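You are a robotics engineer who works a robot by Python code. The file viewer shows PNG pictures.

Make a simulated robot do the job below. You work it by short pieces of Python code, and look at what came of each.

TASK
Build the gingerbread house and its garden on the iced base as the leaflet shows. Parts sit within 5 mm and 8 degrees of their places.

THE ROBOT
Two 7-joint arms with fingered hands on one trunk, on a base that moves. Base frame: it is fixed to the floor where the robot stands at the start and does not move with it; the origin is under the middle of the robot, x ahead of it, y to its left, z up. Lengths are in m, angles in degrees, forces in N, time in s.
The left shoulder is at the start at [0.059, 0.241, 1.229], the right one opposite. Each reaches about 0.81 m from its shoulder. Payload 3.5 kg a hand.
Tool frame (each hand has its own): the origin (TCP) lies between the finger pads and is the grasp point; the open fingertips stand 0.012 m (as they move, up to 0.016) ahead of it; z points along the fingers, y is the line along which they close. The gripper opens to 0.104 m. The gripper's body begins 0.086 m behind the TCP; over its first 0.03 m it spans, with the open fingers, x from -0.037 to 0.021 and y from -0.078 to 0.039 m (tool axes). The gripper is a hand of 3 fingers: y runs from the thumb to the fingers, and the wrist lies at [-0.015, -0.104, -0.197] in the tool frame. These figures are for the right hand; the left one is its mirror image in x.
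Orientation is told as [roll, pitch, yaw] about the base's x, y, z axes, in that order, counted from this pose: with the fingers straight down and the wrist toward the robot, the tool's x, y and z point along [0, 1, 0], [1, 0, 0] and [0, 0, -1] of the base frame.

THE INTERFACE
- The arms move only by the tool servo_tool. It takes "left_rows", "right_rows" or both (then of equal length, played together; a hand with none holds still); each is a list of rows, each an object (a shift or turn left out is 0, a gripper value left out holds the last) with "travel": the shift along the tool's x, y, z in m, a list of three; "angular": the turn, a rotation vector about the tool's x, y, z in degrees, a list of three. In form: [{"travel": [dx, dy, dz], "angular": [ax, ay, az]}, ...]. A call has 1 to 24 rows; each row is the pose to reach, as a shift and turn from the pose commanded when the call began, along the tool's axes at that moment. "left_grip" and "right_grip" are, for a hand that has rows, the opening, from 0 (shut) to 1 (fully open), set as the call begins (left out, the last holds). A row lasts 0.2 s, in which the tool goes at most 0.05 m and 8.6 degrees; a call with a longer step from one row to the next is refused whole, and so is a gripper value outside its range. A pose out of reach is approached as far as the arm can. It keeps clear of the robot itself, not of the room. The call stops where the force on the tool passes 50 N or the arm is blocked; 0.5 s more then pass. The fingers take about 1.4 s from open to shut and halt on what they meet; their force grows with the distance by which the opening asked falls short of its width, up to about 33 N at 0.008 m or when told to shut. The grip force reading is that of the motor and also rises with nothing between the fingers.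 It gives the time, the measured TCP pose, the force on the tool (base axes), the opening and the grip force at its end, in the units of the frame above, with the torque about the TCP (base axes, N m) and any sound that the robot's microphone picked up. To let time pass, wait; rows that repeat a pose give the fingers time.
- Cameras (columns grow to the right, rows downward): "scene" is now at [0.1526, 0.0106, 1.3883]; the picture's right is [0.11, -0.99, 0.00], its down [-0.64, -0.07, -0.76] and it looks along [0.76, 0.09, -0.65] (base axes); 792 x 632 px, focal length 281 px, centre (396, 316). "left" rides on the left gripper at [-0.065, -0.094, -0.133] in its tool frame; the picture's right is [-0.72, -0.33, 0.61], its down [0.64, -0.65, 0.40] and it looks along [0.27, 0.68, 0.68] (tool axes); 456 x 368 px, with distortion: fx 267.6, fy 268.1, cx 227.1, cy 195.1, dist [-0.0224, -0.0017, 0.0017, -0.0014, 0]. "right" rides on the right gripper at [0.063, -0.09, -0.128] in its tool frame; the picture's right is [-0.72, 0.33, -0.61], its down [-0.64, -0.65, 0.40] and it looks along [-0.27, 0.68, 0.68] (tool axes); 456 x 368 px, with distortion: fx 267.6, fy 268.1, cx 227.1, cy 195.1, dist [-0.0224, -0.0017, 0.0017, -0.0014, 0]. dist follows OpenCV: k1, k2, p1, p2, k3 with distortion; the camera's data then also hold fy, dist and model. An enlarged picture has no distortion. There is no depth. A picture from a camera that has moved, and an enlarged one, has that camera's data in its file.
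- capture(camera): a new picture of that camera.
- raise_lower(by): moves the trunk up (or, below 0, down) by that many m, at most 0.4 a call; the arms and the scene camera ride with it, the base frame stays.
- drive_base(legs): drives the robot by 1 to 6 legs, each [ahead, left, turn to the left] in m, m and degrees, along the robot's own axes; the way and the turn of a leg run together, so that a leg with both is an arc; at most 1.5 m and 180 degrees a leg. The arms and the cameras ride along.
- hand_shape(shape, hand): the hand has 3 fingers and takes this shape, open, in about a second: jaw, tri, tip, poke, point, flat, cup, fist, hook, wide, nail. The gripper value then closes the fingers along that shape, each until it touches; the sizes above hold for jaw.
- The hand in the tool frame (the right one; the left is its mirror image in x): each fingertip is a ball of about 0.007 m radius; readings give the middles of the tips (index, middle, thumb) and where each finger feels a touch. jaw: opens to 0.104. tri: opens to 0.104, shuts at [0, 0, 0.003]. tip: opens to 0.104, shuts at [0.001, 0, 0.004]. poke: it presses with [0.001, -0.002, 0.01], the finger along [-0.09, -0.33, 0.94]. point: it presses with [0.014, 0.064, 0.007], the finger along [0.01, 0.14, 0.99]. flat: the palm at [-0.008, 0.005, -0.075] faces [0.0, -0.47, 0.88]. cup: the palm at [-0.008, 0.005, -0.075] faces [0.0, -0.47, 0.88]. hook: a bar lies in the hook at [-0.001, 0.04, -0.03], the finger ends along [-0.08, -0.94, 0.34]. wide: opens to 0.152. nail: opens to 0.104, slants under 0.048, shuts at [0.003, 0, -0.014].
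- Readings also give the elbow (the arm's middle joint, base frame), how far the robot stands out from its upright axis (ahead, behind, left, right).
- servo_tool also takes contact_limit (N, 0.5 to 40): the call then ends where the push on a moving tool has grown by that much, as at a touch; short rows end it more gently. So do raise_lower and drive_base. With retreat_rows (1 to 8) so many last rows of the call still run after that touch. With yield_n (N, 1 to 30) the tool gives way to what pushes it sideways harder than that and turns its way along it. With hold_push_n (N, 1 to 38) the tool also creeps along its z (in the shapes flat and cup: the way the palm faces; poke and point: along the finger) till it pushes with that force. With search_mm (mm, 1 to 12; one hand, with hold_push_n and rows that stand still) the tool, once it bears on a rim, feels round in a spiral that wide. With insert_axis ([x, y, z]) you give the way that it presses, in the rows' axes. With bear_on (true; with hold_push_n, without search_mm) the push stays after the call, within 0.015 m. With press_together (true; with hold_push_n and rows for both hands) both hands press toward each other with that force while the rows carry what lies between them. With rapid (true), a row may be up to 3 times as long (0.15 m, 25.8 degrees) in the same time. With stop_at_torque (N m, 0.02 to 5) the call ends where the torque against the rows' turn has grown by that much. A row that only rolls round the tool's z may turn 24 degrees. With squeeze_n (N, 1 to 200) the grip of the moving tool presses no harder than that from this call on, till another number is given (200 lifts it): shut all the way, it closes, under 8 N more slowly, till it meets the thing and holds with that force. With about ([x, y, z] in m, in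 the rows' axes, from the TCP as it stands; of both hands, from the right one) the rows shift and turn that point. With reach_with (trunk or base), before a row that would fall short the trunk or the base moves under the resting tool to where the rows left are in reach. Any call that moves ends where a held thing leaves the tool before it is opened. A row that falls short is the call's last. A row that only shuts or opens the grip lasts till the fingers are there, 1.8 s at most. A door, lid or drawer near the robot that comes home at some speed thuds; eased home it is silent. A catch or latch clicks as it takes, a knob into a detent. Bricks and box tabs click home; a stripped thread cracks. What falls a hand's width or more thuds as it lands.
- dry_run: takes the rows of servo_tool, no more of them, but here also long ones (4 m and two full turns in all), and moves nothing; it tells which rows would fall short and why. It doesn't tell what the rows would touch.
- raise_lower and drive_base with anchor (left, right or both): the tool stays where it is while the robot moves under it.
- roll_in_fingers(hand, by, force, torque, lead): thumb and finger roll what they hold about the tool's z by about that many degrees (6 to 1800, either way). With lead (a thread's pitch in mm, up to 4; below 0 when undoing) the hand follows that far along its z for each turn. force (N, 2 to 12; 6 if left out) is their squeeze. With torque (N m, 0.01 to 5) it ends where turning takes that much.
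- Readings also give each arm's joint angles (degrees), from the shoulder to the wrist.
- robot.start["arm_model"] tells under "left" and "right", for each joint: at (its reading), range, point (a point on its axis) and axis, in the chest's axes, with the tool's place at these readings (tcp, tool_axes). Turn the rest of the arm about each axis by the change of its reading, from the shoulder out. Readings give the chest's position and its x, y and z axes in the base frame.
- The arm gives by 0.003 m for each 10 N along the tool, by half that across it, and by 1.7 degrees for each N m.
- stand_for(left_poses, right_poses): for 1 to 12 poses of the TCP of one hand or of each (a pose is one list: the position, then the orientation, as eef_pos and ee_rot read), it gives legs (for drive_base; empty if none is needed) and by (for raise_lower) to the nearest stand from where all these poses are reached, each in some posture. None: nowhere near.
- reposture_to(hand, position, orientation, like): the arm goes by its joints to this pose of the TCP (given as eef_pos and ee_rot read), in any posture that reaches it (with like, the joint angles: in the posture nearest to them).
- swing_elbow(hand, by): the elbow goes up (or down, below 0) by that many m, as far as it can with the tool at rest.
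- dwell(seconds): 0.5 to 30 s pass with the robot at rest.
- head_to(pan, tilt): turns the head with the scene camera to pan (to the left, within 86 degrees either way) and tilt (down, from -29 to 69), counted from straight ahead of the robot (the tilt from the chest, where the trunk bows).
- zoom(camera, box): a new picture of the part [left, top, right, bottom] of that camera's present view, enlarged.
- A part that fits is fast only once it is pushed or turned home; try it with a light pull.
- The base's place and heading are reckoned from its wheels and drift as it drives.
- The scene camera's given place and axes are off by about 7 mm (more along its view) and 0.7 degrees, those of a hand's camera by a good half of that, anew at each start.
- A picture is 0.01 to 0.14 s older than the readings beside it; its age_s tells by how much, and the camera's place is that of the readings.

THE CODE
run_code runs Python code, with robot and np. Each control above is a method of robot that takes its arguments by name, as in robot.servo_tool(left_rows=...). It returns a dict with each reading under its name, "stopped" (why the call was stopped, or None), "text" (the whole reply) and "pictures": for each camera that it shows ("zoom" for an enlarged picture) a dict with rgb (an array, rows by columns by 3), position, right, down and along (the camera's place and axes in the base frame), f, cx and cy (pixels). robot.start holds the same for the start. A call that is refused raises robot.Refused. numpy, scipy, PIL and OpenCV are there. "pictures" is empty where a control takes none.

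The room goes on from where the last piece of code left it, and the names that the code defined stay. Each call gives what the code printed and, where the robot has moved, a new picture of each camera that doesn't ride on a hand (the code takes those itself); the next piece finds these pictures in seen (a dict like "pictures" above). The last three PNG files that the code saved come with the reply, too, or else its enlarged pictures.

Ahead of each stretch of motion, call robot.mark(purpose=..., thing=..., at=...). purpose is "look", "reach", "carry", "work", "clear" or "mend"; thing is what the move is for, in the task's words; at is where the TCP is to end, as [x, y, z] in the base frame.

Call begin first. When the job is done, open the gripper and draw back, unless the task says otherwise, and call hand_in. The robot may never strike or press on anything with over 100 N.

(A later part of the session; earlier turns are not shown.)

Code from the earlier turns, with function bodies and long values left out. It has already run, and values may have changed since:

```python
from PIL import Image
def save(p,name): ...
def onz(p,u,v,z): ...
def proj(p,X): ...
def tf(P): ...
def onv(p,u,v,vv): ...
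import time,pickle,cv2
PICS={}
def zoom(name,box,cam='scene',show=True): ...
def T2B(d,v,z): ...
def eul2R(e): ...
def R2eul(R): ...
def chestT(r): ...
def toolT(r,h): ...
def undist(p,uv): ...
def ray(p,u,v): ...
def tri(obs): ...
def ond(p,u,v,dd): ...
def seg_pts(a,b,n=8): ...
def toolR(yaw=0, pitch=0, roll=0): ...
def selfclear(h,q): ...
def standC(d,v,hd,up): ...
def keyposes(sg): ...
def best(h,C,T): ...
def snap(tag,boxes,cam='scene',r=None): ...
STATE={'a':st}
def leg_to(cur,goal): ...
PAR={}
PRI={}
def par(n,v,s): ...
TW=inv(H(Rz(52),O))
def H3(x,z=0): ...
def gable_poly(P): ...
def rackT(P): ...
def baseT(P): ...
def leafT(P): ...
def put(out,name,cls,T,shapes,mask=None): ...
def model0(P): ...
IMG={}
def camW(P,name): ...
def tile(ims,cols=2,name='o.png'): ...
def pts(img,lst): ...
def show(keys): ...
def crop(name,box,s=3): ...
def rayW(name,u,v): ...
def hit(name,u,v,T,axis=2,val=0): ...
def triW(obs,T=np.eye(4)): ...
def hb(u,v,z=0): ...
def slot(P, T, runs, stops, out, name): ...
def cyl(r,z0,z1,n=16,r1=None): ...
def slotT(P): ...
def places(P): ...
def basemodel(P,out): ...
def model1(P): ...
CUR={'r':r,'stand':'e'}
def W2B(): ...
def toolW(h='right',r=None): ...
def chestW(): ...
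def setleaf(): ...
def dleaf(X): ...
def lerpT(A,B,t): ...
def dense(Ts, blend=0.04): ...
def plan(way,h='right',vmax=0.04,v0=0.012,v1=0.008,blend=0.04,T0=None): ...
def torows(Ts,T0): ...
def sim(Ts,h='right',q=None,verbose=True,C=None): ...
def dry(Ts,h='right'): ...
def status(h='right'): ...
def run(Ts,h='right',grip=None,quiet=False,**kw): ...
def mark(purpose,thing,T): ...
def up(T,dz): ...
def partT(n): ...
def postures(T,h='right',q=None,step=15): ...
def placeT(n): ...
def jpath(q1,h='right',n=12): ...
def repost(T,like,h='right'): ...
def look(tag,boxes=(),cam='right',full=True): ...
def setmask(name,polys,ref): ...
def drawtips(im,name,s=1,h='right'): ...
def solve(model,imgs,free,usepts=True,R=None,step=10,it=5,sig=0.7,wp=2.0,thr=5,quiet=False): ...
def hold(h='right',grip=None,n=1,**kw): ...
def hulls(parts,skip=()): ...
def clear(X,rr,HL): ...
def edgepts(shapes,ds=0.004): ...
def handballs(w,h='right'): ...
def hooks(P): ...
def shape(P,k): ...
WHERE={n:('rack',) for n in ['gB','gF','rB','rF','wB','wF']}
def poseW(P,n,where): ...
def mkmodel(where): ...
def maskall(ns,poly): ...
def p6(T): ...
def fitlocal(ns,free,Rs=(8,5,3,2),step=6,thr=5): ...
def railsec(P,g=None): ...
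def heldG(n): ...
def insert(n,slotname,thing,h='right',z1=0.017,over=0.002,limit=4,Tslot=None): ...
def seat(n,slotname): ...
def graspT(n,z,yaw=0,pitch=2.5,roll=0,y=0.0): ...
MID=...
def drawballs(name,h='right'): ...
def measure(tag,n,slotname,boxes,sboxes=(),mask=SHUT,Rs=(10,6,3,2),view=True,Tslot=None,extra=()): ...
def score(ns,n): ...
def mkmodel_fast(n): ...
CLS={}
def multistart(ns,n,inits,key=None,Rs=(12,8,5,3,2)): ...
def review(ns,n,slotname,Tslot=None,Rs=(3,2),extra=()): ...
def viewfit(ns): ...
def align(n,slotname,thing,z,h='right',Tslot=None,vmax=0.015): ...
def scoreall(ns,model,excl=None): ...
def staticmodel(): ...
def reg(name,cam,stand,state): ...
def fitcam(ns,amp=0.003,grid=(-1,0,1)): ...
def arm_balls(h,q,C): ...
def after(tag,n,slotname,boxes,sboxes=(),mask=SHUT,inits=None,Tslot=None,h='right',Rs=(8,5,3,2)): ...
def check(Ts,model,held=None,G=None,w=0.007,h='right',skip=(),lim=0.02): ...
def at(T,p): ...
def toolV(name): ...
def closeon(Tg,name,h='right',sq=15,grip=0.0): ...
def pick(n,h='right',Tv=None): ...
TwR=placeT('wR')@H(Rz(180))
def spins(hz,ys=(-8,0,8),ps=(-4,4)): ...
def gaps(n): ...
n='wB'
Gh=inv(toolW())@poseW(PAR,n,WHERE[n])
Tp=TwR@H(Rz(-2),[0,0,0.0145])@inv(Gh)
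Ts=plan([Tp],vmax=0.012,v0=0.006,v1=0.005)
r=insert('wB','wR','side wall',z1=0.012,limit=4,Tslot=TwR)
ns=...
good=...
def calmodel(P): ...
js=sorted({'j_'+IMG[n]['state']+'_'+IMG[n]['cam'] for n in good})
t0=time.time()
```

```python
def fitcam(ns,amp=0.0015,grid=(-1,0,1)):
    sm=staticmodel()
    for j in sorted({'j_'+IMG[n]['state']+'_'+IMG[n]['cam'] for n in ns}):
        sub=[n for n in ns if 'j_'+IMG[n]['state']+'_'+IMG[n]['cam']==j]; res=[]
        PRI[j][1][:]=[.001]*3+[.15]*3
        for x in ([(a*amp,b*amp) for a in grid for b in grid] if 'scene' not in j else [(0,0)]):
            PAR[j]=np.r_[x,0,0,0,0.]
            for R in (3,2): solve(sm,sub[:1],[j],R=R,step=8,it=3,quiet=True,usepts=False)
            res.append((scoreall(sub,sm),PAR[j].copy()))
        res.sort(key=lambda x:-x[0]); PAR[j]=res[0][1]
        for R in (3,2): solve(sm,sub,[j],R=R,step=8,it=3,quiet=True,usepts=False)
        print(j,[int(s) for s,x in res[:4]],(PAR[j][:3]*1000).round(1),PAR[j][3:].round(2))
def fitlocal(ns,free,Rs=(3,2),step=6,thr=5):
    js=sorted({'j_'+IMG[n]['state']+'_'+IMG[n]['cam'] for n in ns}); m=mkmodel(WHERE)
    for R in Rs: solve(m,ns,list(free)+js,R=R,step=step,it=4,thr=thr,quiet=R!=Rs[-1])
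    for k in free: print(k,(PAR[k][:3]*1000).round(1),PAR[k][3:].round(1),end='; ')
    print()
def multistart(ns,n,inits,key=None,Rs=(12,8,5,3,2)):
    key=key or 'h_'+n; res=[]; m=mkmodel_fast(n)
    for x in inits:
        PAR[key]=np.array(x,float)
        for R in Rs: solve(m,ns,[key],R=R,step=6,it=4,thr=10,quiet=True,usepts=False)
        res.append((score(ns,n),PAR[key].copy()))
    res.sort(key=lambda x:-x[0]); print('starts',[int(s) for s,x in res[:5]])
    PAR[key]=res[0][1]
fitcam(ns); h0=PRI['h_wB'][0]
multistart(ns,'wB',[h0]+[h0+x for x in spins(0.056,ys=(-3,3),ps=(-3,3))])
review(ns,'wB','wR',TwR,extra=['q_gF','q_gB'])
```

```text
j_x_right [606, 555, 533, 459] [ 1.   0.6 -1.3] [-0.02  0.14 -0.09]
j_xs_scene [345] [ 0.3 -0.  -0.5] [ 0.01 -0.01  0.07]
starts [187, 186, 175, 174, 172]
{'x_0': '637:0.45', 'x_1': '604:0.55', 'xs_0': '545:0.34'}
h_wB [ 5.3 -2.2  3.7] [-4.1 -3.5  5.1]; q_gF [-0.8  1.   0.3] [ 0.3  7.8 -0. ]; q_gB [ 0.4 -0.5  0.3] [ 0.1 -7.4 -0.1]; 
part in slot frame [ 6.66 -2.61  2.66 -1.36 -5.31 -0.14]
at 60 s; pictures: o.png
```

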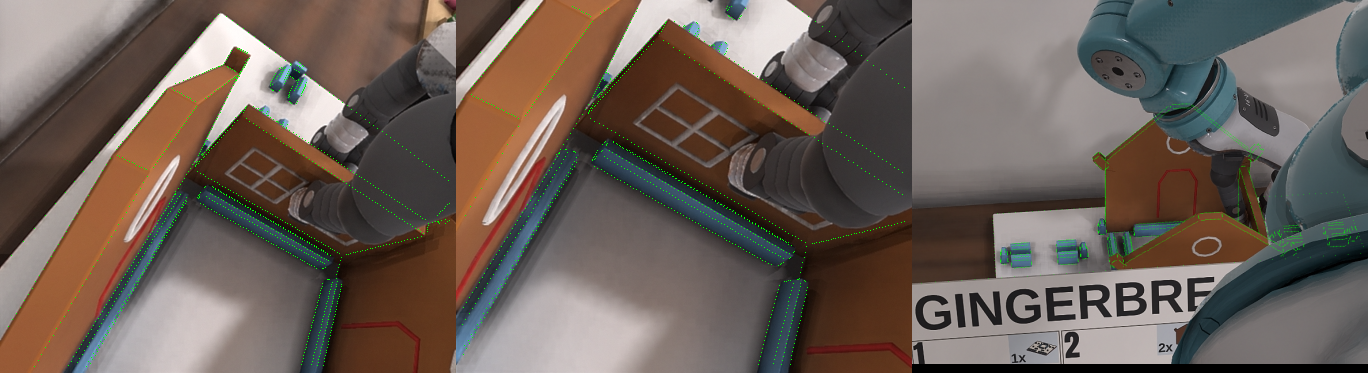

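```python
def mkmodel_fast(n):
    w=WHERE[n]; allp=mkmodel(WHERE)(PAR); c=poseW(PAR,n,w)[:3,3]
    occ=[(q[0],'occ',q[2],q[3],[]) for q in allp if q[0]!=n and (q[0]=='leaf' or np.linalg.norm(q[2].mean(0)-c)<0.14)]
    def model(P):
        out=[]; put(out,n,CLS.get(n[0],'gin'),poseW(P,n,w),shape(P,n[0])); return out+occ
    return model
multistart(ns,'wB',[h0]+[h0+x for x in spins(0.056,ys=(-3,3),ps=(-3,3))],Rs=(8,5,3,2))
review(ns,'wB','wR',TwR)
```

```text
starts [177, 176, 165, 164, 162]
{'x_0': '617:0.40', 'x_1': '580:0.50', 'xs_0': '550:0.34'}
h_wB [-0.5 -1.8  3. ] [-3.6  1.3  5. ]; 
part in slot frame [ 0.87 -1.67  1.89 -0.58 -0.54 -0.09]
at 60 s; pictures: o.png
```

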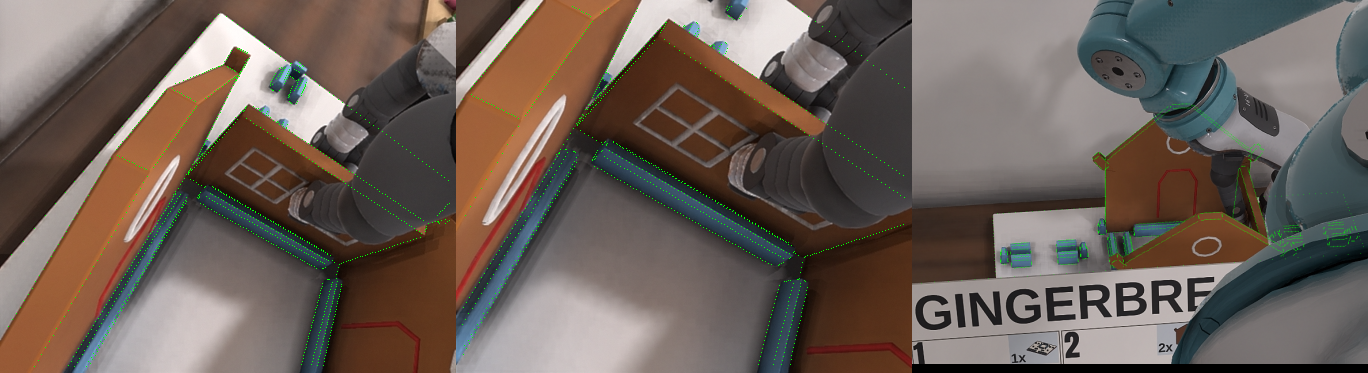

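```python
par('q_wB',[0,0,0,0,0,180-180],[.001,.001,.0005,.3,4,1]); WHERE['wB']=('base','wR')
T0=toolW(); Tg=graspT('wF',0.056,pitch=1.5,yaw=-4)
Ts=plan([up(T0,0.10),at(lerpT(T0,Tg,0.15),[0.41,-0.42,0.185]),at(lerpT(T0,Tg,0.6),[0.29,-0.19,0.175]),up(Tg,0.08),Tg],blend=[0.04,0.06,0.09,0.04],v0=0.008,v1=0.004,vmax=0.043); q=sim(Ts); check(Ts,mkmodel(WHERE),w=0.032)
G=inv(Tg)@partT('wF'); Tp=placeT('wL')@inv(G)
T2=plan([up(Tg,0.10),at(lerpT(Tg,Tp,0.55),[0.29,-0.19,0.172]),up(Tp,0.105),up(Tp,0.03)],T0=Tg,blend=[0.03,0.09,0.02],v0=0.005,vmax=0.042); q2=sim(T2,q=q); check(T2,mkmodel(WHERE),shape(PAR,'w'),G,skip=['wF'])
```

```text
sim rows 22 ok True leaf 0.035 self 0.087 margin 1 q [  72.   22. -113.  112.   48. -108.  163.] elbow [ 0.153 -0.279  0.372]
near: 0 h11wB | 1 h17wB | 19 h14wF | 20 h11wF | 21 h11wF
sim rows 20 ok True leaf 0.040 self 0.088 margin 1 q [  76.   69. -106.   61.   79.  -91.  148.] elbow [ 0.233 -0.496  0.437]
near: 0 p10rack | 16 p13gB | 17 p9gB | 18 p6gF | 19 p4gF
at 60 s; pictures: none, as the robot has not moved
```

```python
mark('clear','side wall',up(T0,0.10))
r=run([T0,T0],grip=0.3,quiet=True); T0=toolW()
Ts=plan([up(T0,0.10),at(lerpT(T0,Tg,0.15),[0.41,-0.42,0.185]),at(lerpT(T0,Tg,0.6),[0.29,-0.19,0.17]),up(Tg,0.07),Tg],blend=[0.04,0.06,0.09,0.04],v0=0.008,v1=0.004,vmax=0.043); sim(Ts)
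mark('reach','second side wall',Tg)
r=run(Ts)
ns=look('y',[[60,150,300,343]],full=False); maskall(ns,MID); fitcam(ns); print('err',p6(inv(Tg)@toolV(ns[0]))); viewfit(ns)
```

```text
sim rows 22 ok True leaf 0.031 self 0.087 margin 0 q [  71.   22. -112.  112.   47. -109.  162.] elbow [ 0.153 -0.282  0.367]
t 66.3 stop: None | pos [ 0.0324 -0.1504  0.0724] eul [-0.  -1.3 -4.9] F [0.5 0.  0.2] M [-0.02  0.02 -0.01] w 0.0296 gf 0.1 | q [  74.   21. -115.  112.   50. -106.  164.] elbow [ 0.151 -0.273  0.378] leaf 0.042
    right joints allow a turn about the tool's z of: [20.0, -130.0]
j_y_right [106, 105, 89, 89] [-0.1 -0.8  0.4] [0.06 0.11 0.01]
err [ 1.17 -1.03 -0.77  0.08 -0.04 -0.21]
at 66 s; pictures: scene, o.png
```

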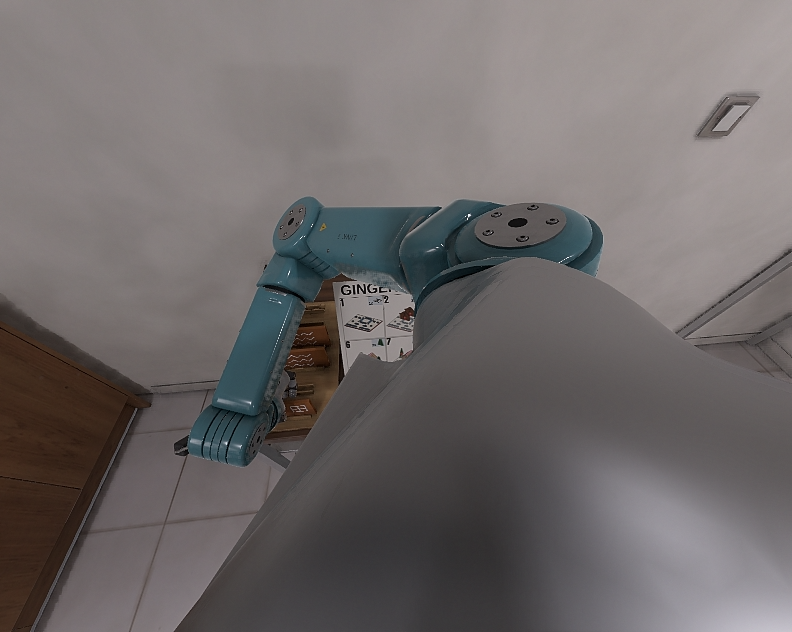

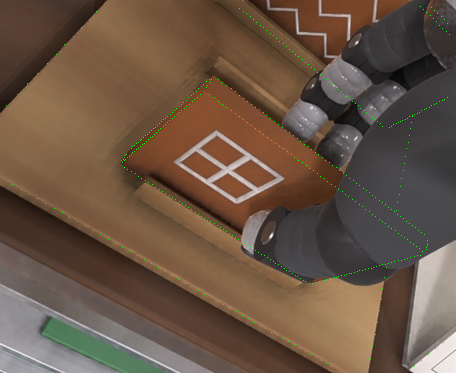

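```python
def closeon(Tg,name,h='right',sq=6,grip=0.0,tol=0.0015):
    Tv=toolV(name); D=inv(Tv)@Tg; 
    D=H(None,D[:3,3]) if abs(D[1,3])>tol or np.linalg.norm(D[:3,3])>2*tol else np.eye(4)
    T=toolW(h)@D
    r=run([T]*(1 if np.allclose(D,np.eye(4)) else 8),h,grip=grip,squeeze_n=sq)
    if r[h+'_grasp_force']<sq*0.7: r=hold(h,grip=grip)
    print(r[h+'_fingertips']); return Tv@D
Tv=closeon(Tg,ns[0],sq=6)
G=pick('wF',Tv=Tv); Tc_=toolW(); Tp=placeT('wL')@inv(G)
if CUR['r']['right_grasp_force']>4 and 'touch' in CUR['r']['text']:
    Ts=plan([up(Tc_,0.10),at(lerpT(Tc_,Tp,0.55),[0.29,-0.19,0.172]),up(Tp,0.105),up(Tp,0.06)],blend=[0.03,0.09,0.02],v0=0.005,vmax=0.042); sim(Ts)
    mark('carry','second side wall',Tp)
    r=run(Ts); WHERE['wF']=('hand',toolW()@G); print(r['right_fingertips'])
    PRI['h_wF'][1][:]=[.008,.005,.004,4,8,10]
    ns=after('z','wF','wL',[[0,120,310,368],[70,180,280,350]],[[340,200,472,305]],inits=[np.zeros(6)]+spins(0.056,ys=(-6,0,6),ps=(-4,4)),Rs=(12,8,5,3,2)); gaps('wF')
```

```text
t 67.9 stop: None | pos [ 0.0323 -0.1503  0.0726] eul [ 0.  -1.3 -5. ] F [0.4 0.  0.1] M [0.06 0.01 0.03] w 0.0035 gf 5.7 | q [  74.   21. -115.  112.   50. -106.  164.] elbow [ 0.151 -0.273  0.378] leaf 0.042
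    right_touch: [[0.0062, 0.0034, 0.0038], [-0.0112, 0.0038, 0.0039], [0.0007, -0.0042, 0.0033]] | right joints allow a turn about the tool's z of: [20.0, -130.0]
[[0.0065, 0.0078, 0.0041], [-0.0119, 0.0103, 0.0046], [-0.0002, -0.0095, 0.0024]]
sim rows 20 ok True leaf 0.047 self 0.087 margin 0 q [  80.   72. -105.   65.   77.  -96.  148.] elbow [ 0.233 -0.509  0.45 ]
t 72.4 stop: None | pos [ 0.4245 -0.4478  0.138 ] eul [  0.   -1.1 -94.8] F [ 0.   0.6 -0.4] M [-0.03  0.02  0.01] w 0.0025 gf 6.1 | q [  85.   72. -112.   65.   80.  -94.  149.] elbow [ 0.235 -0.507  0.459] leaf 0.131
    right_touch: [[0.0061, 0.0022, 0.0039], [-0.0109, 0.003, 0.0046], [0.0012, -0.0039, 0.0023]] | right joints allow a turn about the tool's z of: [40.0, -120.0]
[[0.0064, 0.0069, 0.0041], [-0.0115, 0.0091, 0.004], [-0.0002, -0.0095, 0.0024]]
j_z_right [1078, 1076, 1075, 1074] [-0.6 -0.5 -0.7] [-0.04  0.02 -0.13]
j_zs_scene [419] [ 0.2 -0.2 -0. ] [ 0.01 -0.01  0.06]
starts [344, 344, 344, 222, 210]
{'z_0': '830:0.24', 'z_1': '976:0.39', 'zs_0': '703:0.34'}
h_wF [-0.3  2.4  1.3] [-0.3  1.9 -1.2]; 
part in slot frame [ 1.24  2.04 62.38 -0.19  2.04 -1.1 ]
gap to back gable (foot, top), front gable [(np.float64(6.5), np.float64(15.77)), (np.float64(10.46), np.float64(19.63))]
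at 72 s; pictures: scene, o.png
```

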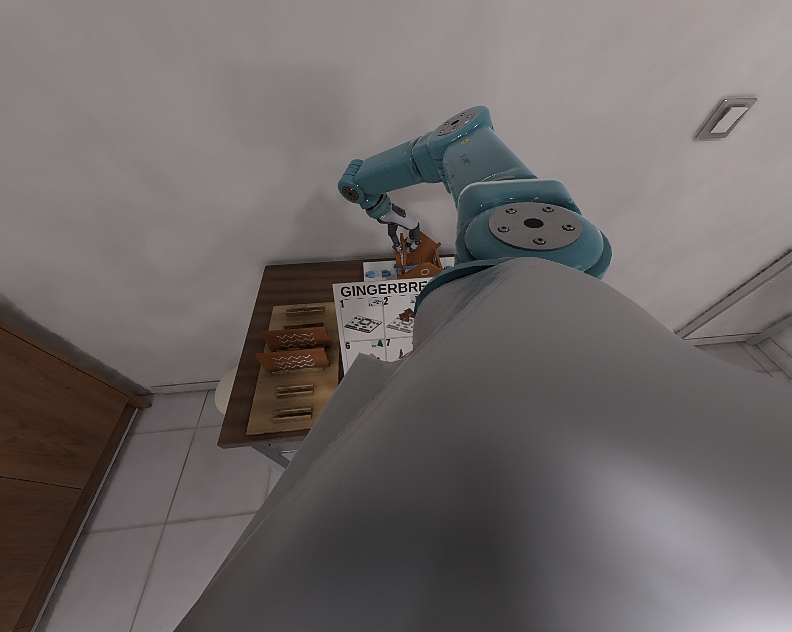

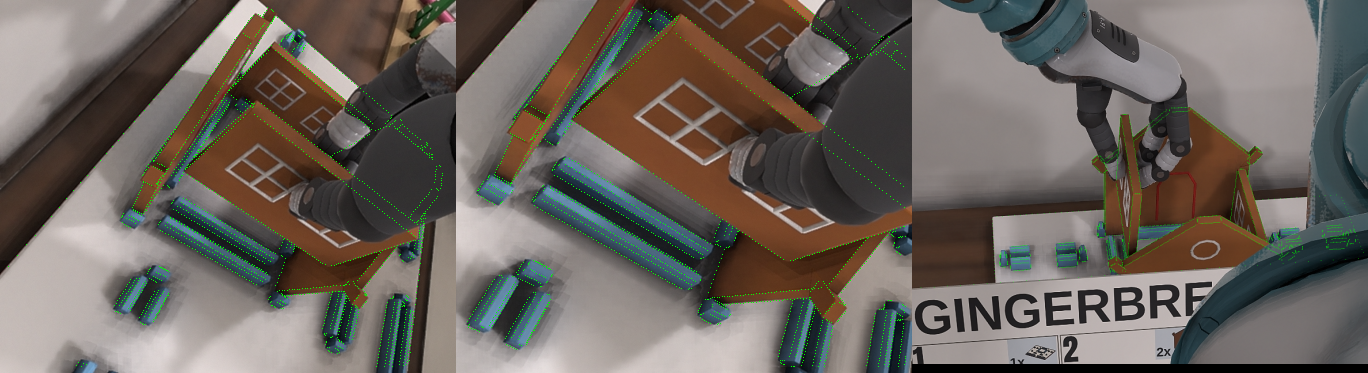

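```python
r=insert('wF','wL','second side wall',z1=0.03,limit=4); print(r['right_fingertips'])
PRI['h_wF']=(PAR['h_wF'].copy(),PRI['h_wF'][1])
ns=after('aa','wF','wL',[[0,120,310,368],[70,180,280,350]],[[340,200,472,305]],inits=[np.zeros(6)]+spins(0.056,ys=(-4,4),ps=(-3,3)),Rs=(8,5,3,2)); fitlocal(ns,['q_gF','q_gB','q_wB'])
```

```text
sim rows 14 ok True leaf 0.102 self 0.168 margin 21 q [  75.   63. -114.   55.   83.  -86.  148.] elbow [ 0.234 -0.471  0.426]
t 76.0 stop: stopped in row 14 (right hand): the force on the tool changed by as much as was asked; the commanded pose now lies on the row's line, as far along as the tool got | pos [ 0.4241 -0.4434  0.0764] eul [  0.5  -3.3 -93.8] F [-0.2 -0.4  1.3] M [-0.   -0.01  0.  ] w 0.0016 gf 6.5 | q [  79.   64. -120.   56.   85.  -85.  149.] elbow [ 0.235 -0.468  0.429] leaf 0.105
    right_touch: [[0.0062, 0.0027, 0.0048], [-0.0104, 0.0037, 0.0044], [0.0018, -0.0038, 0.0039]] | right joints allow a turn about the tool's z of: [20.0, -120.0] | stopped in row 14 (right hand): the force on the tool changed by as much as was asked; the commanded pose now lies on the row's line, as far along as the tool got
by arm: part in slot frame [-0.98  1.92  0.74  0.19 -0.18 -0.07]
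[[0.0065, 0.0076, 0.0041], [-0.0115, 0.0091, 0.004], [0.0007, -0.0098, 0.0024]]
j_aa_right [810, 804, 800, 772] [-1.  -0.3 -0.7] [-0.11 -0.06 -0.1 ]
j_aas_scene [353] [ 0.2 -0.3  0.2] [ 0.   -0.01  0.06]
starts [188, 188, 184, 178, 175]
{'aa_0': '708:0.35', 'aa_1': '671:0.41', 'aas_0': '555:0.32'}
h_wF [0.8 0.6 0.8] [-0.4  0.9 -1.6]; 
part in slot frame [ 0.09  0.16  0.27  0.02 -1.14 -0.51]
{'aa_0': '709:0.31', 'aa_1': '673:0.37', 'aas_0': '554:0.24'}
q_gF [-0.8  1.   0.5] [ 0.2  7.6 -0. ]; q_gB [ 0.5 -0.6  0.2] [-0.  -7.3 -0.2]; q_wB [ 0.4 -0.5  0.1] [ 0.  -0.6  0.4];
at 76 s; pictures: scene, o.png
```

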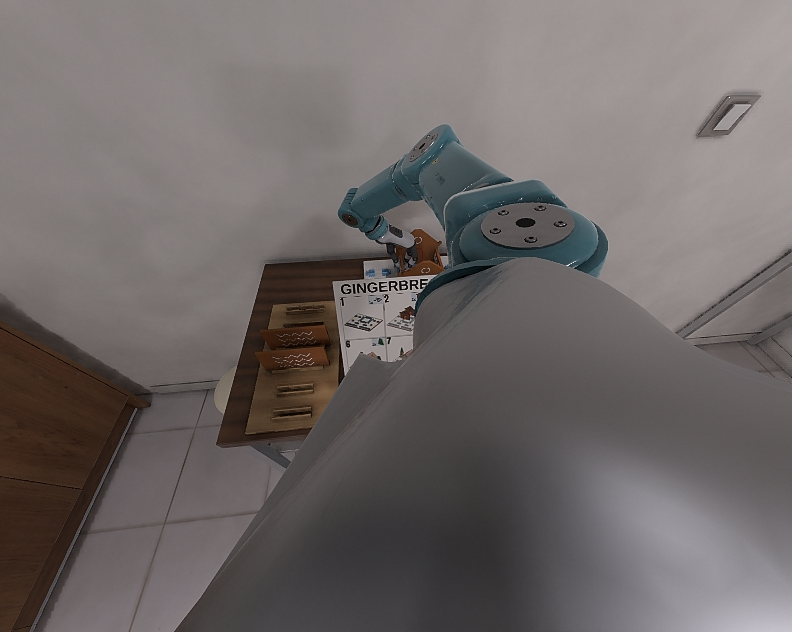

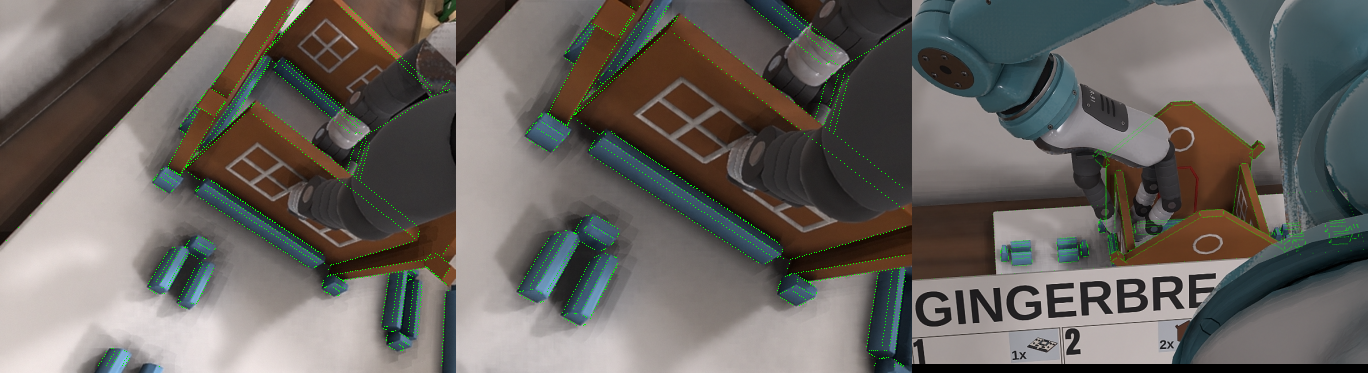

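```python
par('q_wF',[0,0,0,0,0,0],[.001,.001,.0005,.3,4,1]); WHERE['wF']=('base','wL')
T0=toolW()
Tb=placeT('gB')@H(toolR(0),[0.0125,0.002,0.111])
Ts=plan([up(T0,0.085),at(Tb,Tb[:3,3]+[0,0,0.042]),Tb],blend=[0.03,0.02],v0=0.008,v1=0.005,vmax=0.04)
# turn only after the hand is out of the house
Ts=plan([up(T0,0.075),at(lerpT(T0,Tb,0.15),T0[:3,3]+[0.005,-0.005,0.10]),up(Tb,0.045),Tb],blend=[0.03,0.03,0.02],v0=0.008,v1=0.005,vmax=0.04)
sim(Ts); check(Ts,mkmodel(WHERE),w=0.032)
```

```text
sim rows 19 ok True leaf 0.112 self 0.171 margin 18 q [ 100.  101. -125.   82.   54.  -38.   66.] elbow [ 0.174 -0.644  0.459]
near: 0 h8wF | 1 h17wF | 16 h14gF | 17 h7gF | 18 h8gF
at 76 s; pictures: none, as the robot has not moved
```

```python
mark('clear','second side wall',up(T0,0.075))
r=run([T0,T0],grip=0.3,quiet=True); T0=toolW()
Ts=plan([up(T0,0.075),at(lerpT(T0,Tb,0.15),T0[:3,3]+[0.005,-0.005,0.10]),up(Tb,0.045),Tb],blend=[0.03,0.03,0.02],v0=0.008,v1=0.005,vmax=0.04)
mark('mend','back gable wall',Tb)
r=run(Ts); print(r['right_fingertips'])
ns=look('ab',[[40,150,310,368]],full=False); maskall(ns,MID); ns+=look('abs',[[340,200,472,305]],cam='scene',full=False)
fitcam(ns); fitlocal(ns,['q_gF','q_gB','q_wB','q_wF']); print('err',p6(inv(Tb)@toolV(ns[0]))); viewfit(ns)
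```

```text
t 82.1 stop: None | pos [ 0.4877 -0.4985  0.1326] eul [ 0.1  0.  -1. ] F [ 0.4  0.6 -0.2] M [-0.02 -0.03 -0.02] w 0.0285 gf 0.0 | q [  92.  101. -119.   83.   55.  -38.   67.] elbow [ 0.176 -0.644  0.461] leaf 0.117
    right joints allow a turn about the tool's z of: [100.0, -10.0]
[[0.0067, 0.023, 0.0036], [-0.0109, 0.0215, 0.004], [0.0004, -0.0239, 0.0034]]
j_ab_right [323, 320, 314, 307] [ 1.4  0.9 -0.4] [-0.06 -0.04  0.07]
j_abs_scene [483] [ 0.1 -0.1 -0.1] [0.01 0.01 0.03]
{'ab_0': '536:0.45', 'abs_0': '686:0.27'}
q_gF [-0.9  1.   0.4] [0.1 7.8 0. ]; q_gB [ 0.4 -0.4  0.3] [ 0.  -7.4 -0.1]; q_wB [ 0.3 -0.4  0. ] [ 0.1 -0.4  0.4]; q_wF [ 0.7 -0.3  0. ] [ 0.  -0.5 -0.3]; 
err [-1.02 -1.33 -1.92  0.05  0.16 -0.11]
at 82 s; pictures: scene, o.png
```

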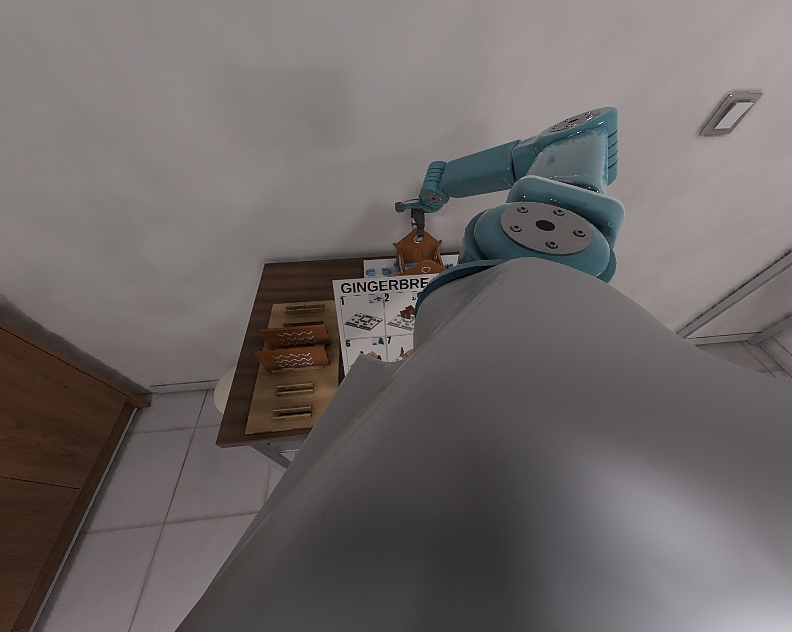

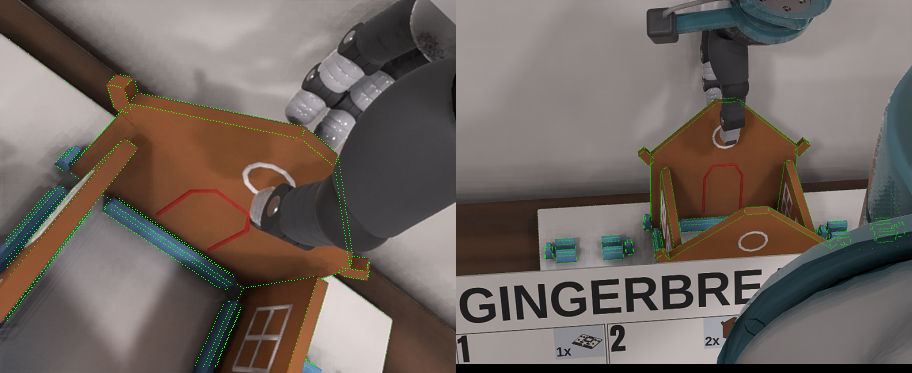

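```python
def fixV(name,h='right'):
    # offset of the true tool pose (by the camera) from the reading
    return toolW(h)@inv(toolV(name))
F=fixV('ab_0')
Tb2=F@placeT('gB')@H(toolR(0),[-0.0113,0.002,0.111])
mark('mend','back gable wall',Tb2)
r=run(plan([Tb2],vmax=0.004,v0=0.003,v1=0.002),contact_limit=3)
ns=look('ac',[[40,150,310,368]],full=False); maskall(ns,MID); ns+=look('acs',[[340,200,472,305]],cam='scene',full=False)
par('q_gF',[-0.0004,0.001,0,0,0,0],[.0007,.001,.0003,.2,4,.6])
fitcam(ns); multistart(ns,'gF',[PAR['q_gF']+[0,0,0,0,p,0] for p in (0,2,5)],key='q_gF',Rs=(8,5,3,2)); fitlocal(ns,['q_gF','q_gB','q_wB','q_wF']); viewfit(ns)
```

```text
t 83.7 stop: None | pos [ 0.4645 -0.4982  0.129 ] eul [ 0.  -0.1 -1. ] F [-0.8 -0.3  0.1] M [ 0.02  0.04 -0.01] w 0.0285 gf 0.1 | q [  97.  105. -123.   90.   48.  -40.   71.] elbow [ 0.163 -0.659  0.461] leaf 0.109
    right joints allow a turn about the tool's z of: [110.0, -20.0]
j_ac_right [427, 425, 421, 419] [ 1.1  0.1 -0.1] [-0.07  0.   -0.02]
j_acs_scene [488] [-0.2 -0.2  0.1] [0.01 0.02 0.03]
starts [189, 189, 113]
{'ac_0': '672:0.35', 'acs_0': '702:0.30'}
q_gF [-0.4  0.8  0. ] [-0.  -0.1 -0. ]; q_gB [ 0.4 -0.5  0.3] [ 0.1 -7.4 -0.2]; q_wB [ 0.1 -0.6  0.1] [ 0.  -0.2  0.3]; q_wF [0.8 0.4 0.2] [-0.  -0.6 -0.3];
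at 84 s; pictures: scene, o.png
```

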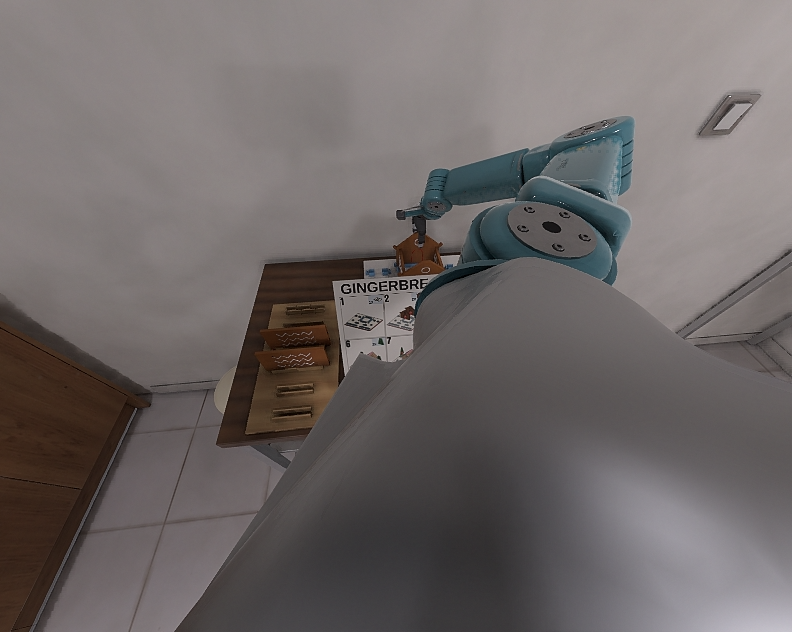

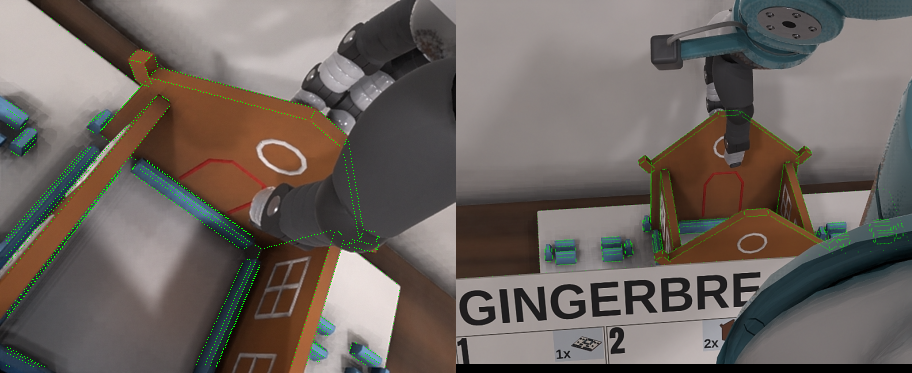

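```python
F=fixV('ac_0'); T0=toolW()
Tf=F@placeT('gF')@H(toolR(0),[-0.0135,0.0,0.111])
Ts=plan([at(T0,T0[:3,3]+[0.007,0,0.006]),at(T0,T0[:3,3]+[0.008,0,0.042]),up(Tf,0.042),Tf],blend=[0.004,0.012,0.012],v0=0.005,v1=0.005,vmax=0.025)
sim(Ts); check(Ts,mkmodel(WHERE),w=0.032)
mark('mend','front gable wall',Tf)
r=run(Ts)
ns=look('ad',[[40,150,310,368]],full=False); maskall(ns,MID); fitcam(ns)
F=fixV('ad_0'); Tf2=F@placeT('gF')@H(toolR(0),[0.0123,0.0,0.111]); print(p6(inv(toolW())@Tf2))
mark('mend','front gable wall',Tf2)
r=run(plan([Tf2],vmax=0.004,v0=0.003,v1=0.002),contact_limit=3)
ns=look('ae',[[40,150,310,368]],full=False); maskall(ns,MID); ns+=look('aes',[[340,200,472,305]],cam='scene',full=False)
par('q_gB',[0.0003,-0.0005,0,0,0,0],[.0007,.001,.0003,.2,4,.6])
fitcam(ns); multistart(ns,'gB',[PAR['q_gB']+[0,0,0,0,p,0] for p in (0,-2,-5)],key='q_gB',Rs=(8,5,3,2)); fitlocal(ns,['q_gF','q_gB','q_wB','q_wF']); viewfit(ns)
```

```text
sim rows 10 ok True leaf 0.035 self 0.174 margin 23 q [  98.  121. -124.  118.   32.  -53.   83.] elbow [ 0.099 -0.713  0.451]
near: 0 h5gF | 1 h8gF | 2 h19gF | 7 h13gB | 8 h11gB | 9 h9gB
t 86.1 stop: None | pos [ 0.3536 -0.4976  0.1294] eul [ 0.  0. -1.] F [1.  0.  0.6] M [-0.    0.04 -0.02] w 0.0285 gf 0.1 | q [  98.  120. -124.  118.   32.  -53.   82.] elbow [ 0.099 -0.712  0.451] leaf 0.037
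    right joints allow a turn about the tool's z of: [120.0, -40.0]
j_ad_right [482, 480, 480, 480] [0.8 0.2 0.3] [0.02 0.03 0.06]
[ 0.06 24.01 -1.42  0.05 -0.02  0.12]
t 87.9 stop: None | pos [ 0.3774 -0.4983  0.1316] eul [-0.   0.2 -1.6] F [0.6 1.2 0. ] M [-0.06  0.01 -0.01] w 0.0285 gf 0.0 | q [  98.  117. -123.  112.   35.  -52.   81.] elbow [ 0.113 -0.703  0.453] leaf 0.058
    right joints allow a turn about the tool's z of: [140.0, -30.0]
j_ae_right [444, 443, 443, 441] [-0.3  1.4  0.5] [-0.02  0.03  0.01]
j_aes_scene [428] [-0.2 -0.   0. ] [0.01 0.02 0.04]
starts [218, 218, 67]
{'ae_0': '694:0.34', 'aes_0': '596:0.29'}
q_gF [-0.3  0.8  0. ] [-0.  -0.2  0. ]; q_gB [ 0.8 -0.6 -0. ] [ 0.  -0.1 -0. ]; q_wB [ 0.  -0.4  0.1] [ 0.  -0.2  0.3]; q_wF [1.6 0.4 0.2] [-0.  -1.3 -0.6];
at 88 s; pictures: scene, o.png
```

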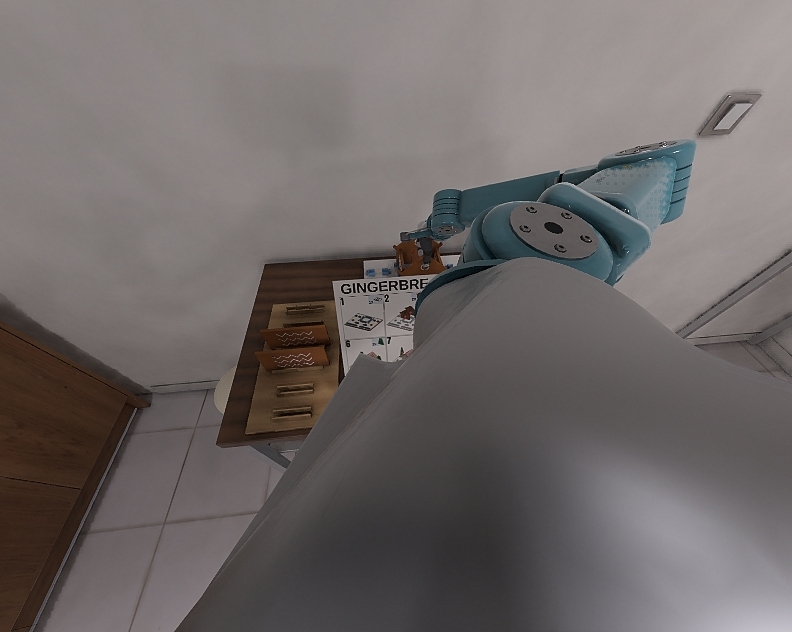

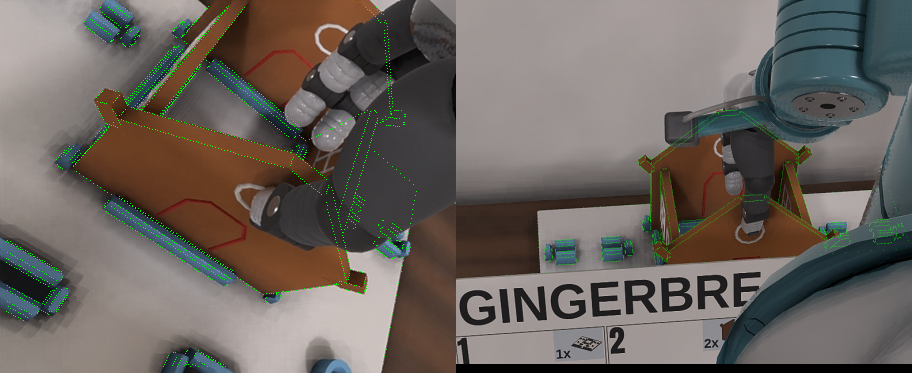

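```python
def gridview(name,box,s=3,xpl=0.0,h='right'):
    stt=STATE[IMG[name]['state']]; T=H3(PAR['st_'+IMG[name]['stand']])@TW@toolT(stt,h); Tc=camW(PAR,name); p=PICS[name]
    im=crop(name,box,s).copy()
    f=lambda y,z: tuple(np.round((project(p,Tc,ap(T,[[xpl,y,z]]))[0]-box[:2])*s).astype(int).tolist())
    for y in np.arange(-0.06,0.061,0.01): cv2.line(im,f(y,0.01),f(y,-0.1),(255,255,0) if abs(y)<1e-6 else (0,200,0),1); cv2.putText(im,'%d'%round(y*1000),f(y,0.018),0,0.4,(255,255,0),1)
    for z in np.arange(-0.1,0.011,0.01): cv2.line(im,f(-0.06,z),f(0.06,z),(255,255,0) if abs(z)<1e-6 else (0,200,0),1); cv2.putText(im,'%d'%round(z*1000),f(0.062,z),0,0.4,(255,255,0),1)
    return im
Image.fromarray(gridview('zs_0',np.array([220,70,540,370]),3,-0.005)).save('o.png')
stt=STATE['zs']; T=TW@toolT(stt,'right'); print(ap(inv(T),camW(PAR,'zs_0')[:3,3]))
```

```text
[-0.6352 -0.0389 -0.5023]
at 88 s; pictures: o.png
```

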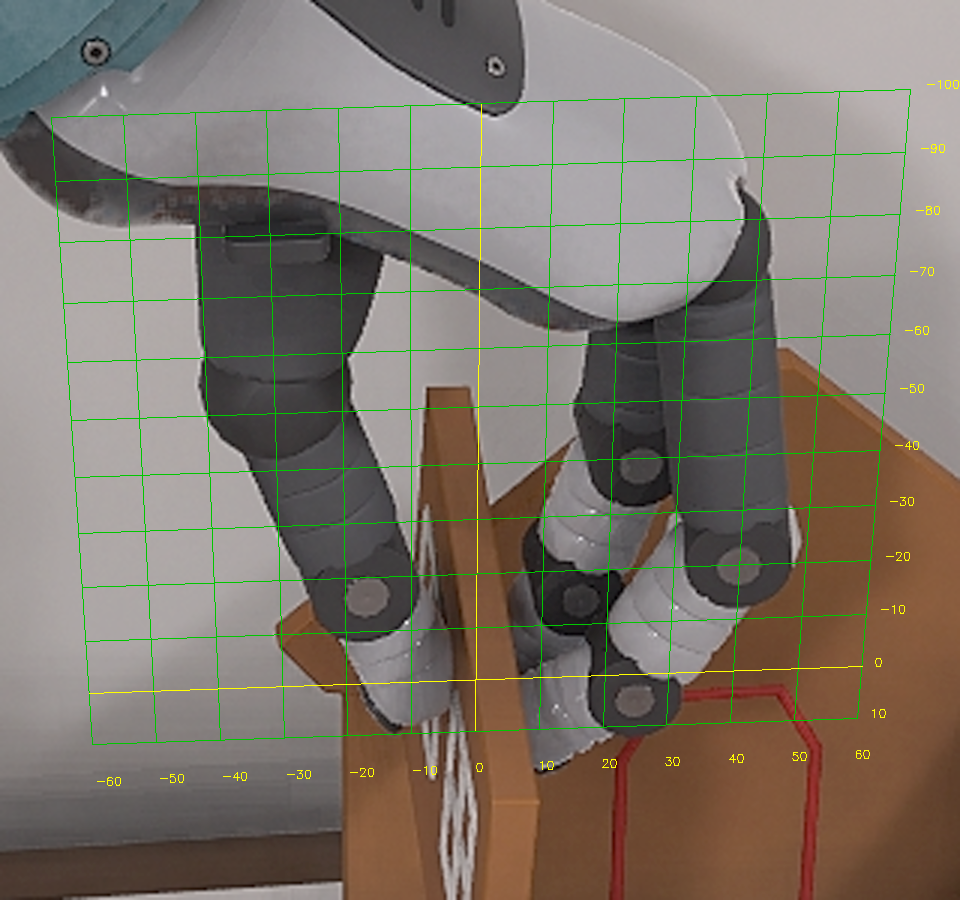

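```python
def handballs(w,h='right'):
    m=1 if h=='right' else -1; P=[];Rr=[]; k=max(0,(w-0.003))/2; u=min(1,k/0.05)
    def chain(c,r):
        c=np.array(c,float); c[:,0]*=m
        for a,b,ra,rb in zip(c[:-1],c[1:],r[:-1],r[1:]): P.append(seg_pts(a,b,6)); Rr.append(np.linspace(ra,rb,6))
    chain([[0.0064,0.0075+k,0.004],[0.008,0.015+k*0.95,-0.014],[0.011,0.025+k*0.65,-0.036],[0.013,0.028,-0.08]],[0.007,0.008,0.0085,0.011])
    chain([[-0.011,0.009+k,0.004],[-0.0125,0.024+k*0.85,-0.006-0.006*u],[-0.016,0.040+k*0.45,-0.030-0.006*u],[-0.017,0.034,-0.078]],[0.007,0.008,0.009,0.011])
    chain([[0,-0.0095-k,0.002],[0,-0.017-k*0.8,-0.017],[0,-0.031-k*0.3,-0.048],[0,-0.03,-0.075]],[0.007,0.0085,0.012,0.015])
    chain([[-0.005,0.018,-0.092],[-0.008,-0.05,-0.115]],[0.025,0.03])
    P.append(np.array([[0.066*m,-0.098,-0.143],[-0.012*m,-0.07,-0.15]]));Rr.append(np.array([0.028,0.04]))
    return np.vstack(P),np.concatenate(Rr)
def roofT(side,delta=0,s=0.0,n=0.0,P=None):
    # pose of a roof plate in the slot frame; local -x is its outer face, z runs up the slope
    P=PAR if P is None else P; w,he,wt,ht=P['gab']; a=np.degrees(np.arctan2(ht-he,w-wt)); t=P['th'][0]
    B=H(Rz(-90*side),[P['house'][0],0,0])@H(None,[-w,0,he])@H(Ry(90-a))
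    return B@H(None,[-n,0,s+t*np.sin(np.radians(delta))])@H(Ry(-delta))@H(None,[-t/2,0,0])
_places=places
def places(P):
    D=_places(P); D['rL']=roofT(1,P=P); D['rR']=roofT(-1,P=P); return D
print(ap(roofT(1),[[0.0035,0,0],[0.0035,0,0.078],[-0.0035,0,0.078]]),ap(roofT(1,27),[[0.0035,0,0],[-0.0035,0,0]]))
def graspT(n,z,yaw=0,pitch=2.5,roll=0,y=0.0,ox=0.002,oy=0.0015):
    T=rackT(PAR)@H(toolR(yaw,pitch,roll),PAR['p_'+n][:3]+[0,y,z]); return T@H(None,[ox,oy,0])
T0=toolW()
for n,side,dl in [('rF',-1,8),('rF',1,8),('rB',1,27),('rB',-1,27)]:
    Tg=graspT(n,0.071,yaw=-3,pitch=3,ox=0); print(n,side,dl)
    Ts=plan([at(T0,T0[:3,3]+[-0.008,0,0.005]),at(T0,T0[:3,3]+[-0.01,0,0.05]),at(Tg,[0.32,-0.2,0.18]),up(Tg,0.07),Tg],blend=[0.004,0.02,0.09,0.04],v0=0.006,v1=0.004); q=sim(Ts)
    G=inv(Tg)@partT(n); Tp=slotT(PAR)@roofT(side,dl,0.001,0.0007)@inv(G); print('  place',Tp[:3,3],R2eul(Tp[:3,:3]))
    T2=plan([up(Tg,0.10),at(lerpT(Tg,Tp,0.35),[0.30,-0.2,0.2]),at(lerpT(Tg,Tp,0.85),[0.42,-0.42,0.245]),up(Tp,0.06),up(Tp,0.02)],T0=Tg,blend=[0.03,0.08,0.05,0.02],v0=0.005,vmax=0.042); q2=sim(T2,q=q); check(T2,mkmodel(WHERE),shape(PAR,'r'),G,skip=[n]); sim(plan([Tp],T0=T2[-1]),q=q2)
```

```text
[[0.0504 0.0651 0.0752]
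 [0.0504 0.0053 0.1252]
 [0.0504 0.0098 0.1306]] [[0.0504 0.0627 0.0772]
 [0.0504 0.0691 0.08  ]]
rF -1 8
sim rows 17 ok True leaf 0.047 self 0.121 margin 14 q [  82.   37. -119.  113.   45.  -96.  150.] elbow [ 0.206 -0.332  0.419]
  place [ 0.4205 -0.5173  0.1509] [-2.5184 39.3379 85.1284]
sim rows 20 ok True leaf 0.055 self 0.122 margin 13 q [ 109.   94. -123.   73.   91.  -74.  -49.] elbow [ 0.199 -0.611  0.466]
near: 0 p10rack | 19 p15gF
sim rows 2 ok True leaf 0.132 self 0.195 margin 21 q [ 107.   92. -126.   71.   94.  -69.  -49.] elbow [ 0.203 -0.604  0.466]
rF 1 8
sim rows 17 ok True leaf 0.047 self 0.121 margin 14 q [  82.   37. -119.  113.   45.  -96.  150.] elbow [ 0.206 -0.332  0.419]
  place [ 0.4211 -0.482   0.1509] [ -2.5184  39.3379 -94.8716]
sim rows 20 ok True leaf 0.055 self 0.122 margin 11 q [ 100.  103. -113.   78.   95.  -75.  126.] elbow [ 0.171 -0.65   0.463]
near: 0 p10rack | 19 p15gF
sim rows 2 ok True leaf 0.125 self 0.194 margin 30 q [ 100.  101. -117.   77.   97.  -70.  125.] elbow [ 0.175 -0.645  0.463]
rB 1 27
sim rows 16 ok True leaf 0.037 self 0.134 margin 21 q [  84.   43. -120.  108.   43.  -89.  142.] elbow [ 0.221 -0.362  0.43 ]
  place [ 0.4215 -0.4636  0.1645] [ -1.2321  20.3648 -94.2214]
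sim rows 19 ok True leaf 0.042 self 0.135 margin 16 q [ 100.   93. -111.   80.   82.  -90.  140.] elbow [ 0.202 -0.606  0.471]
near: 0 p10rack | 18 p16gF
sim rows 2 ok True leaf 0.136 self 0.195 margin 28 q [  98.   91. -113.   79.   83.  -86.  141.] elbow [ 0.204 -0.601  0.47 ]
rB -1 27
sim rows 16 ok True leaf 0.037 self 0.134 margin 21 q [  84.   43. -120.  108.   43.  -89.  142.] elbow [ 0.221 -0.362  0.43 ]
  place [ 0.4201 -0.5357  0.1645] [-1.2321 20.3648 85.7786]
sim rows 20 ok True leaf 0.042 self 0.135 margin 20 q [ 117.  105. -119.   70.  101.  -74.  -65.] elbow [ 0.166 -0.654  0.444]
near: 0 p10rack | 19 p16gB
sim rows 2 ok True leaf 0.105 self 0.192 margin 23 q [ 117.  105. -124.   69.  103.  -70.  -66.] elbow [ 0.168 -0.651  0.443]
at 88 s; pictures: none, as the robot has not moved
```

```python
for n in ['gF','gB','wB','wF']: PRI['q_'+n]=(PAR['q_'+n]*[1,1,0,0,0,1],np.array([.0005,.0005,.0002,.1,2,.4]))
Tg=graspT('rF',0.071,yaw=-3,pitch=3,ox=0)
Ts=plan([at(T0,T0[:3,3]+[-0.009,0,0.005]),at(T0,T0[:3,3]+[-0.011,0,0.05]),at(Tg,[0.32,-0.2,0.18]),up(Tg,0.07),Tg],blend=[0.004,0.02,0.09,0.04],v0=0.005,v1=0.004); check(Ts,mkmodel(WHERE),w=0.032)
mark('reach','roof plate',Tg)
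r=run(Ts)
ns=look('af',[[20,130,300,368]],full=False); maskall(ns,MID); fitcam(ns); print('err',p6(inv(Tg)@toolV(ns[0]))); viewfit(ns)
```

```text
near: 0 h11gB | 1 h15gB | 14 h19rF | 15 h12rF | 16 h10rB
t 91.7 stop: None | pos [ 0.1464 -0.1557  0.0838] eul [-0.5 -3.2 -4.1] F [ 0.1 -0.   0.6] M [-0.01 -0.03  0.  ] w 0.0285 gf 0.0 | q [  82.   37. -118.  112.   45.  -97.  150.] elbow [ 0.205 -0.33   0.417] leaf 0.050
    right joints allow a turn about the tool's z of: [40.0, -100.0]
j_af_right [137, 136, 136, 136] [-0.5  1.   0.6] [-0.05 -0.06  0.01]
err [-0.71 -3.2   4.28 -0.13 -0.47 -0.01]
at 92 s; pictures: scene, o.png
```

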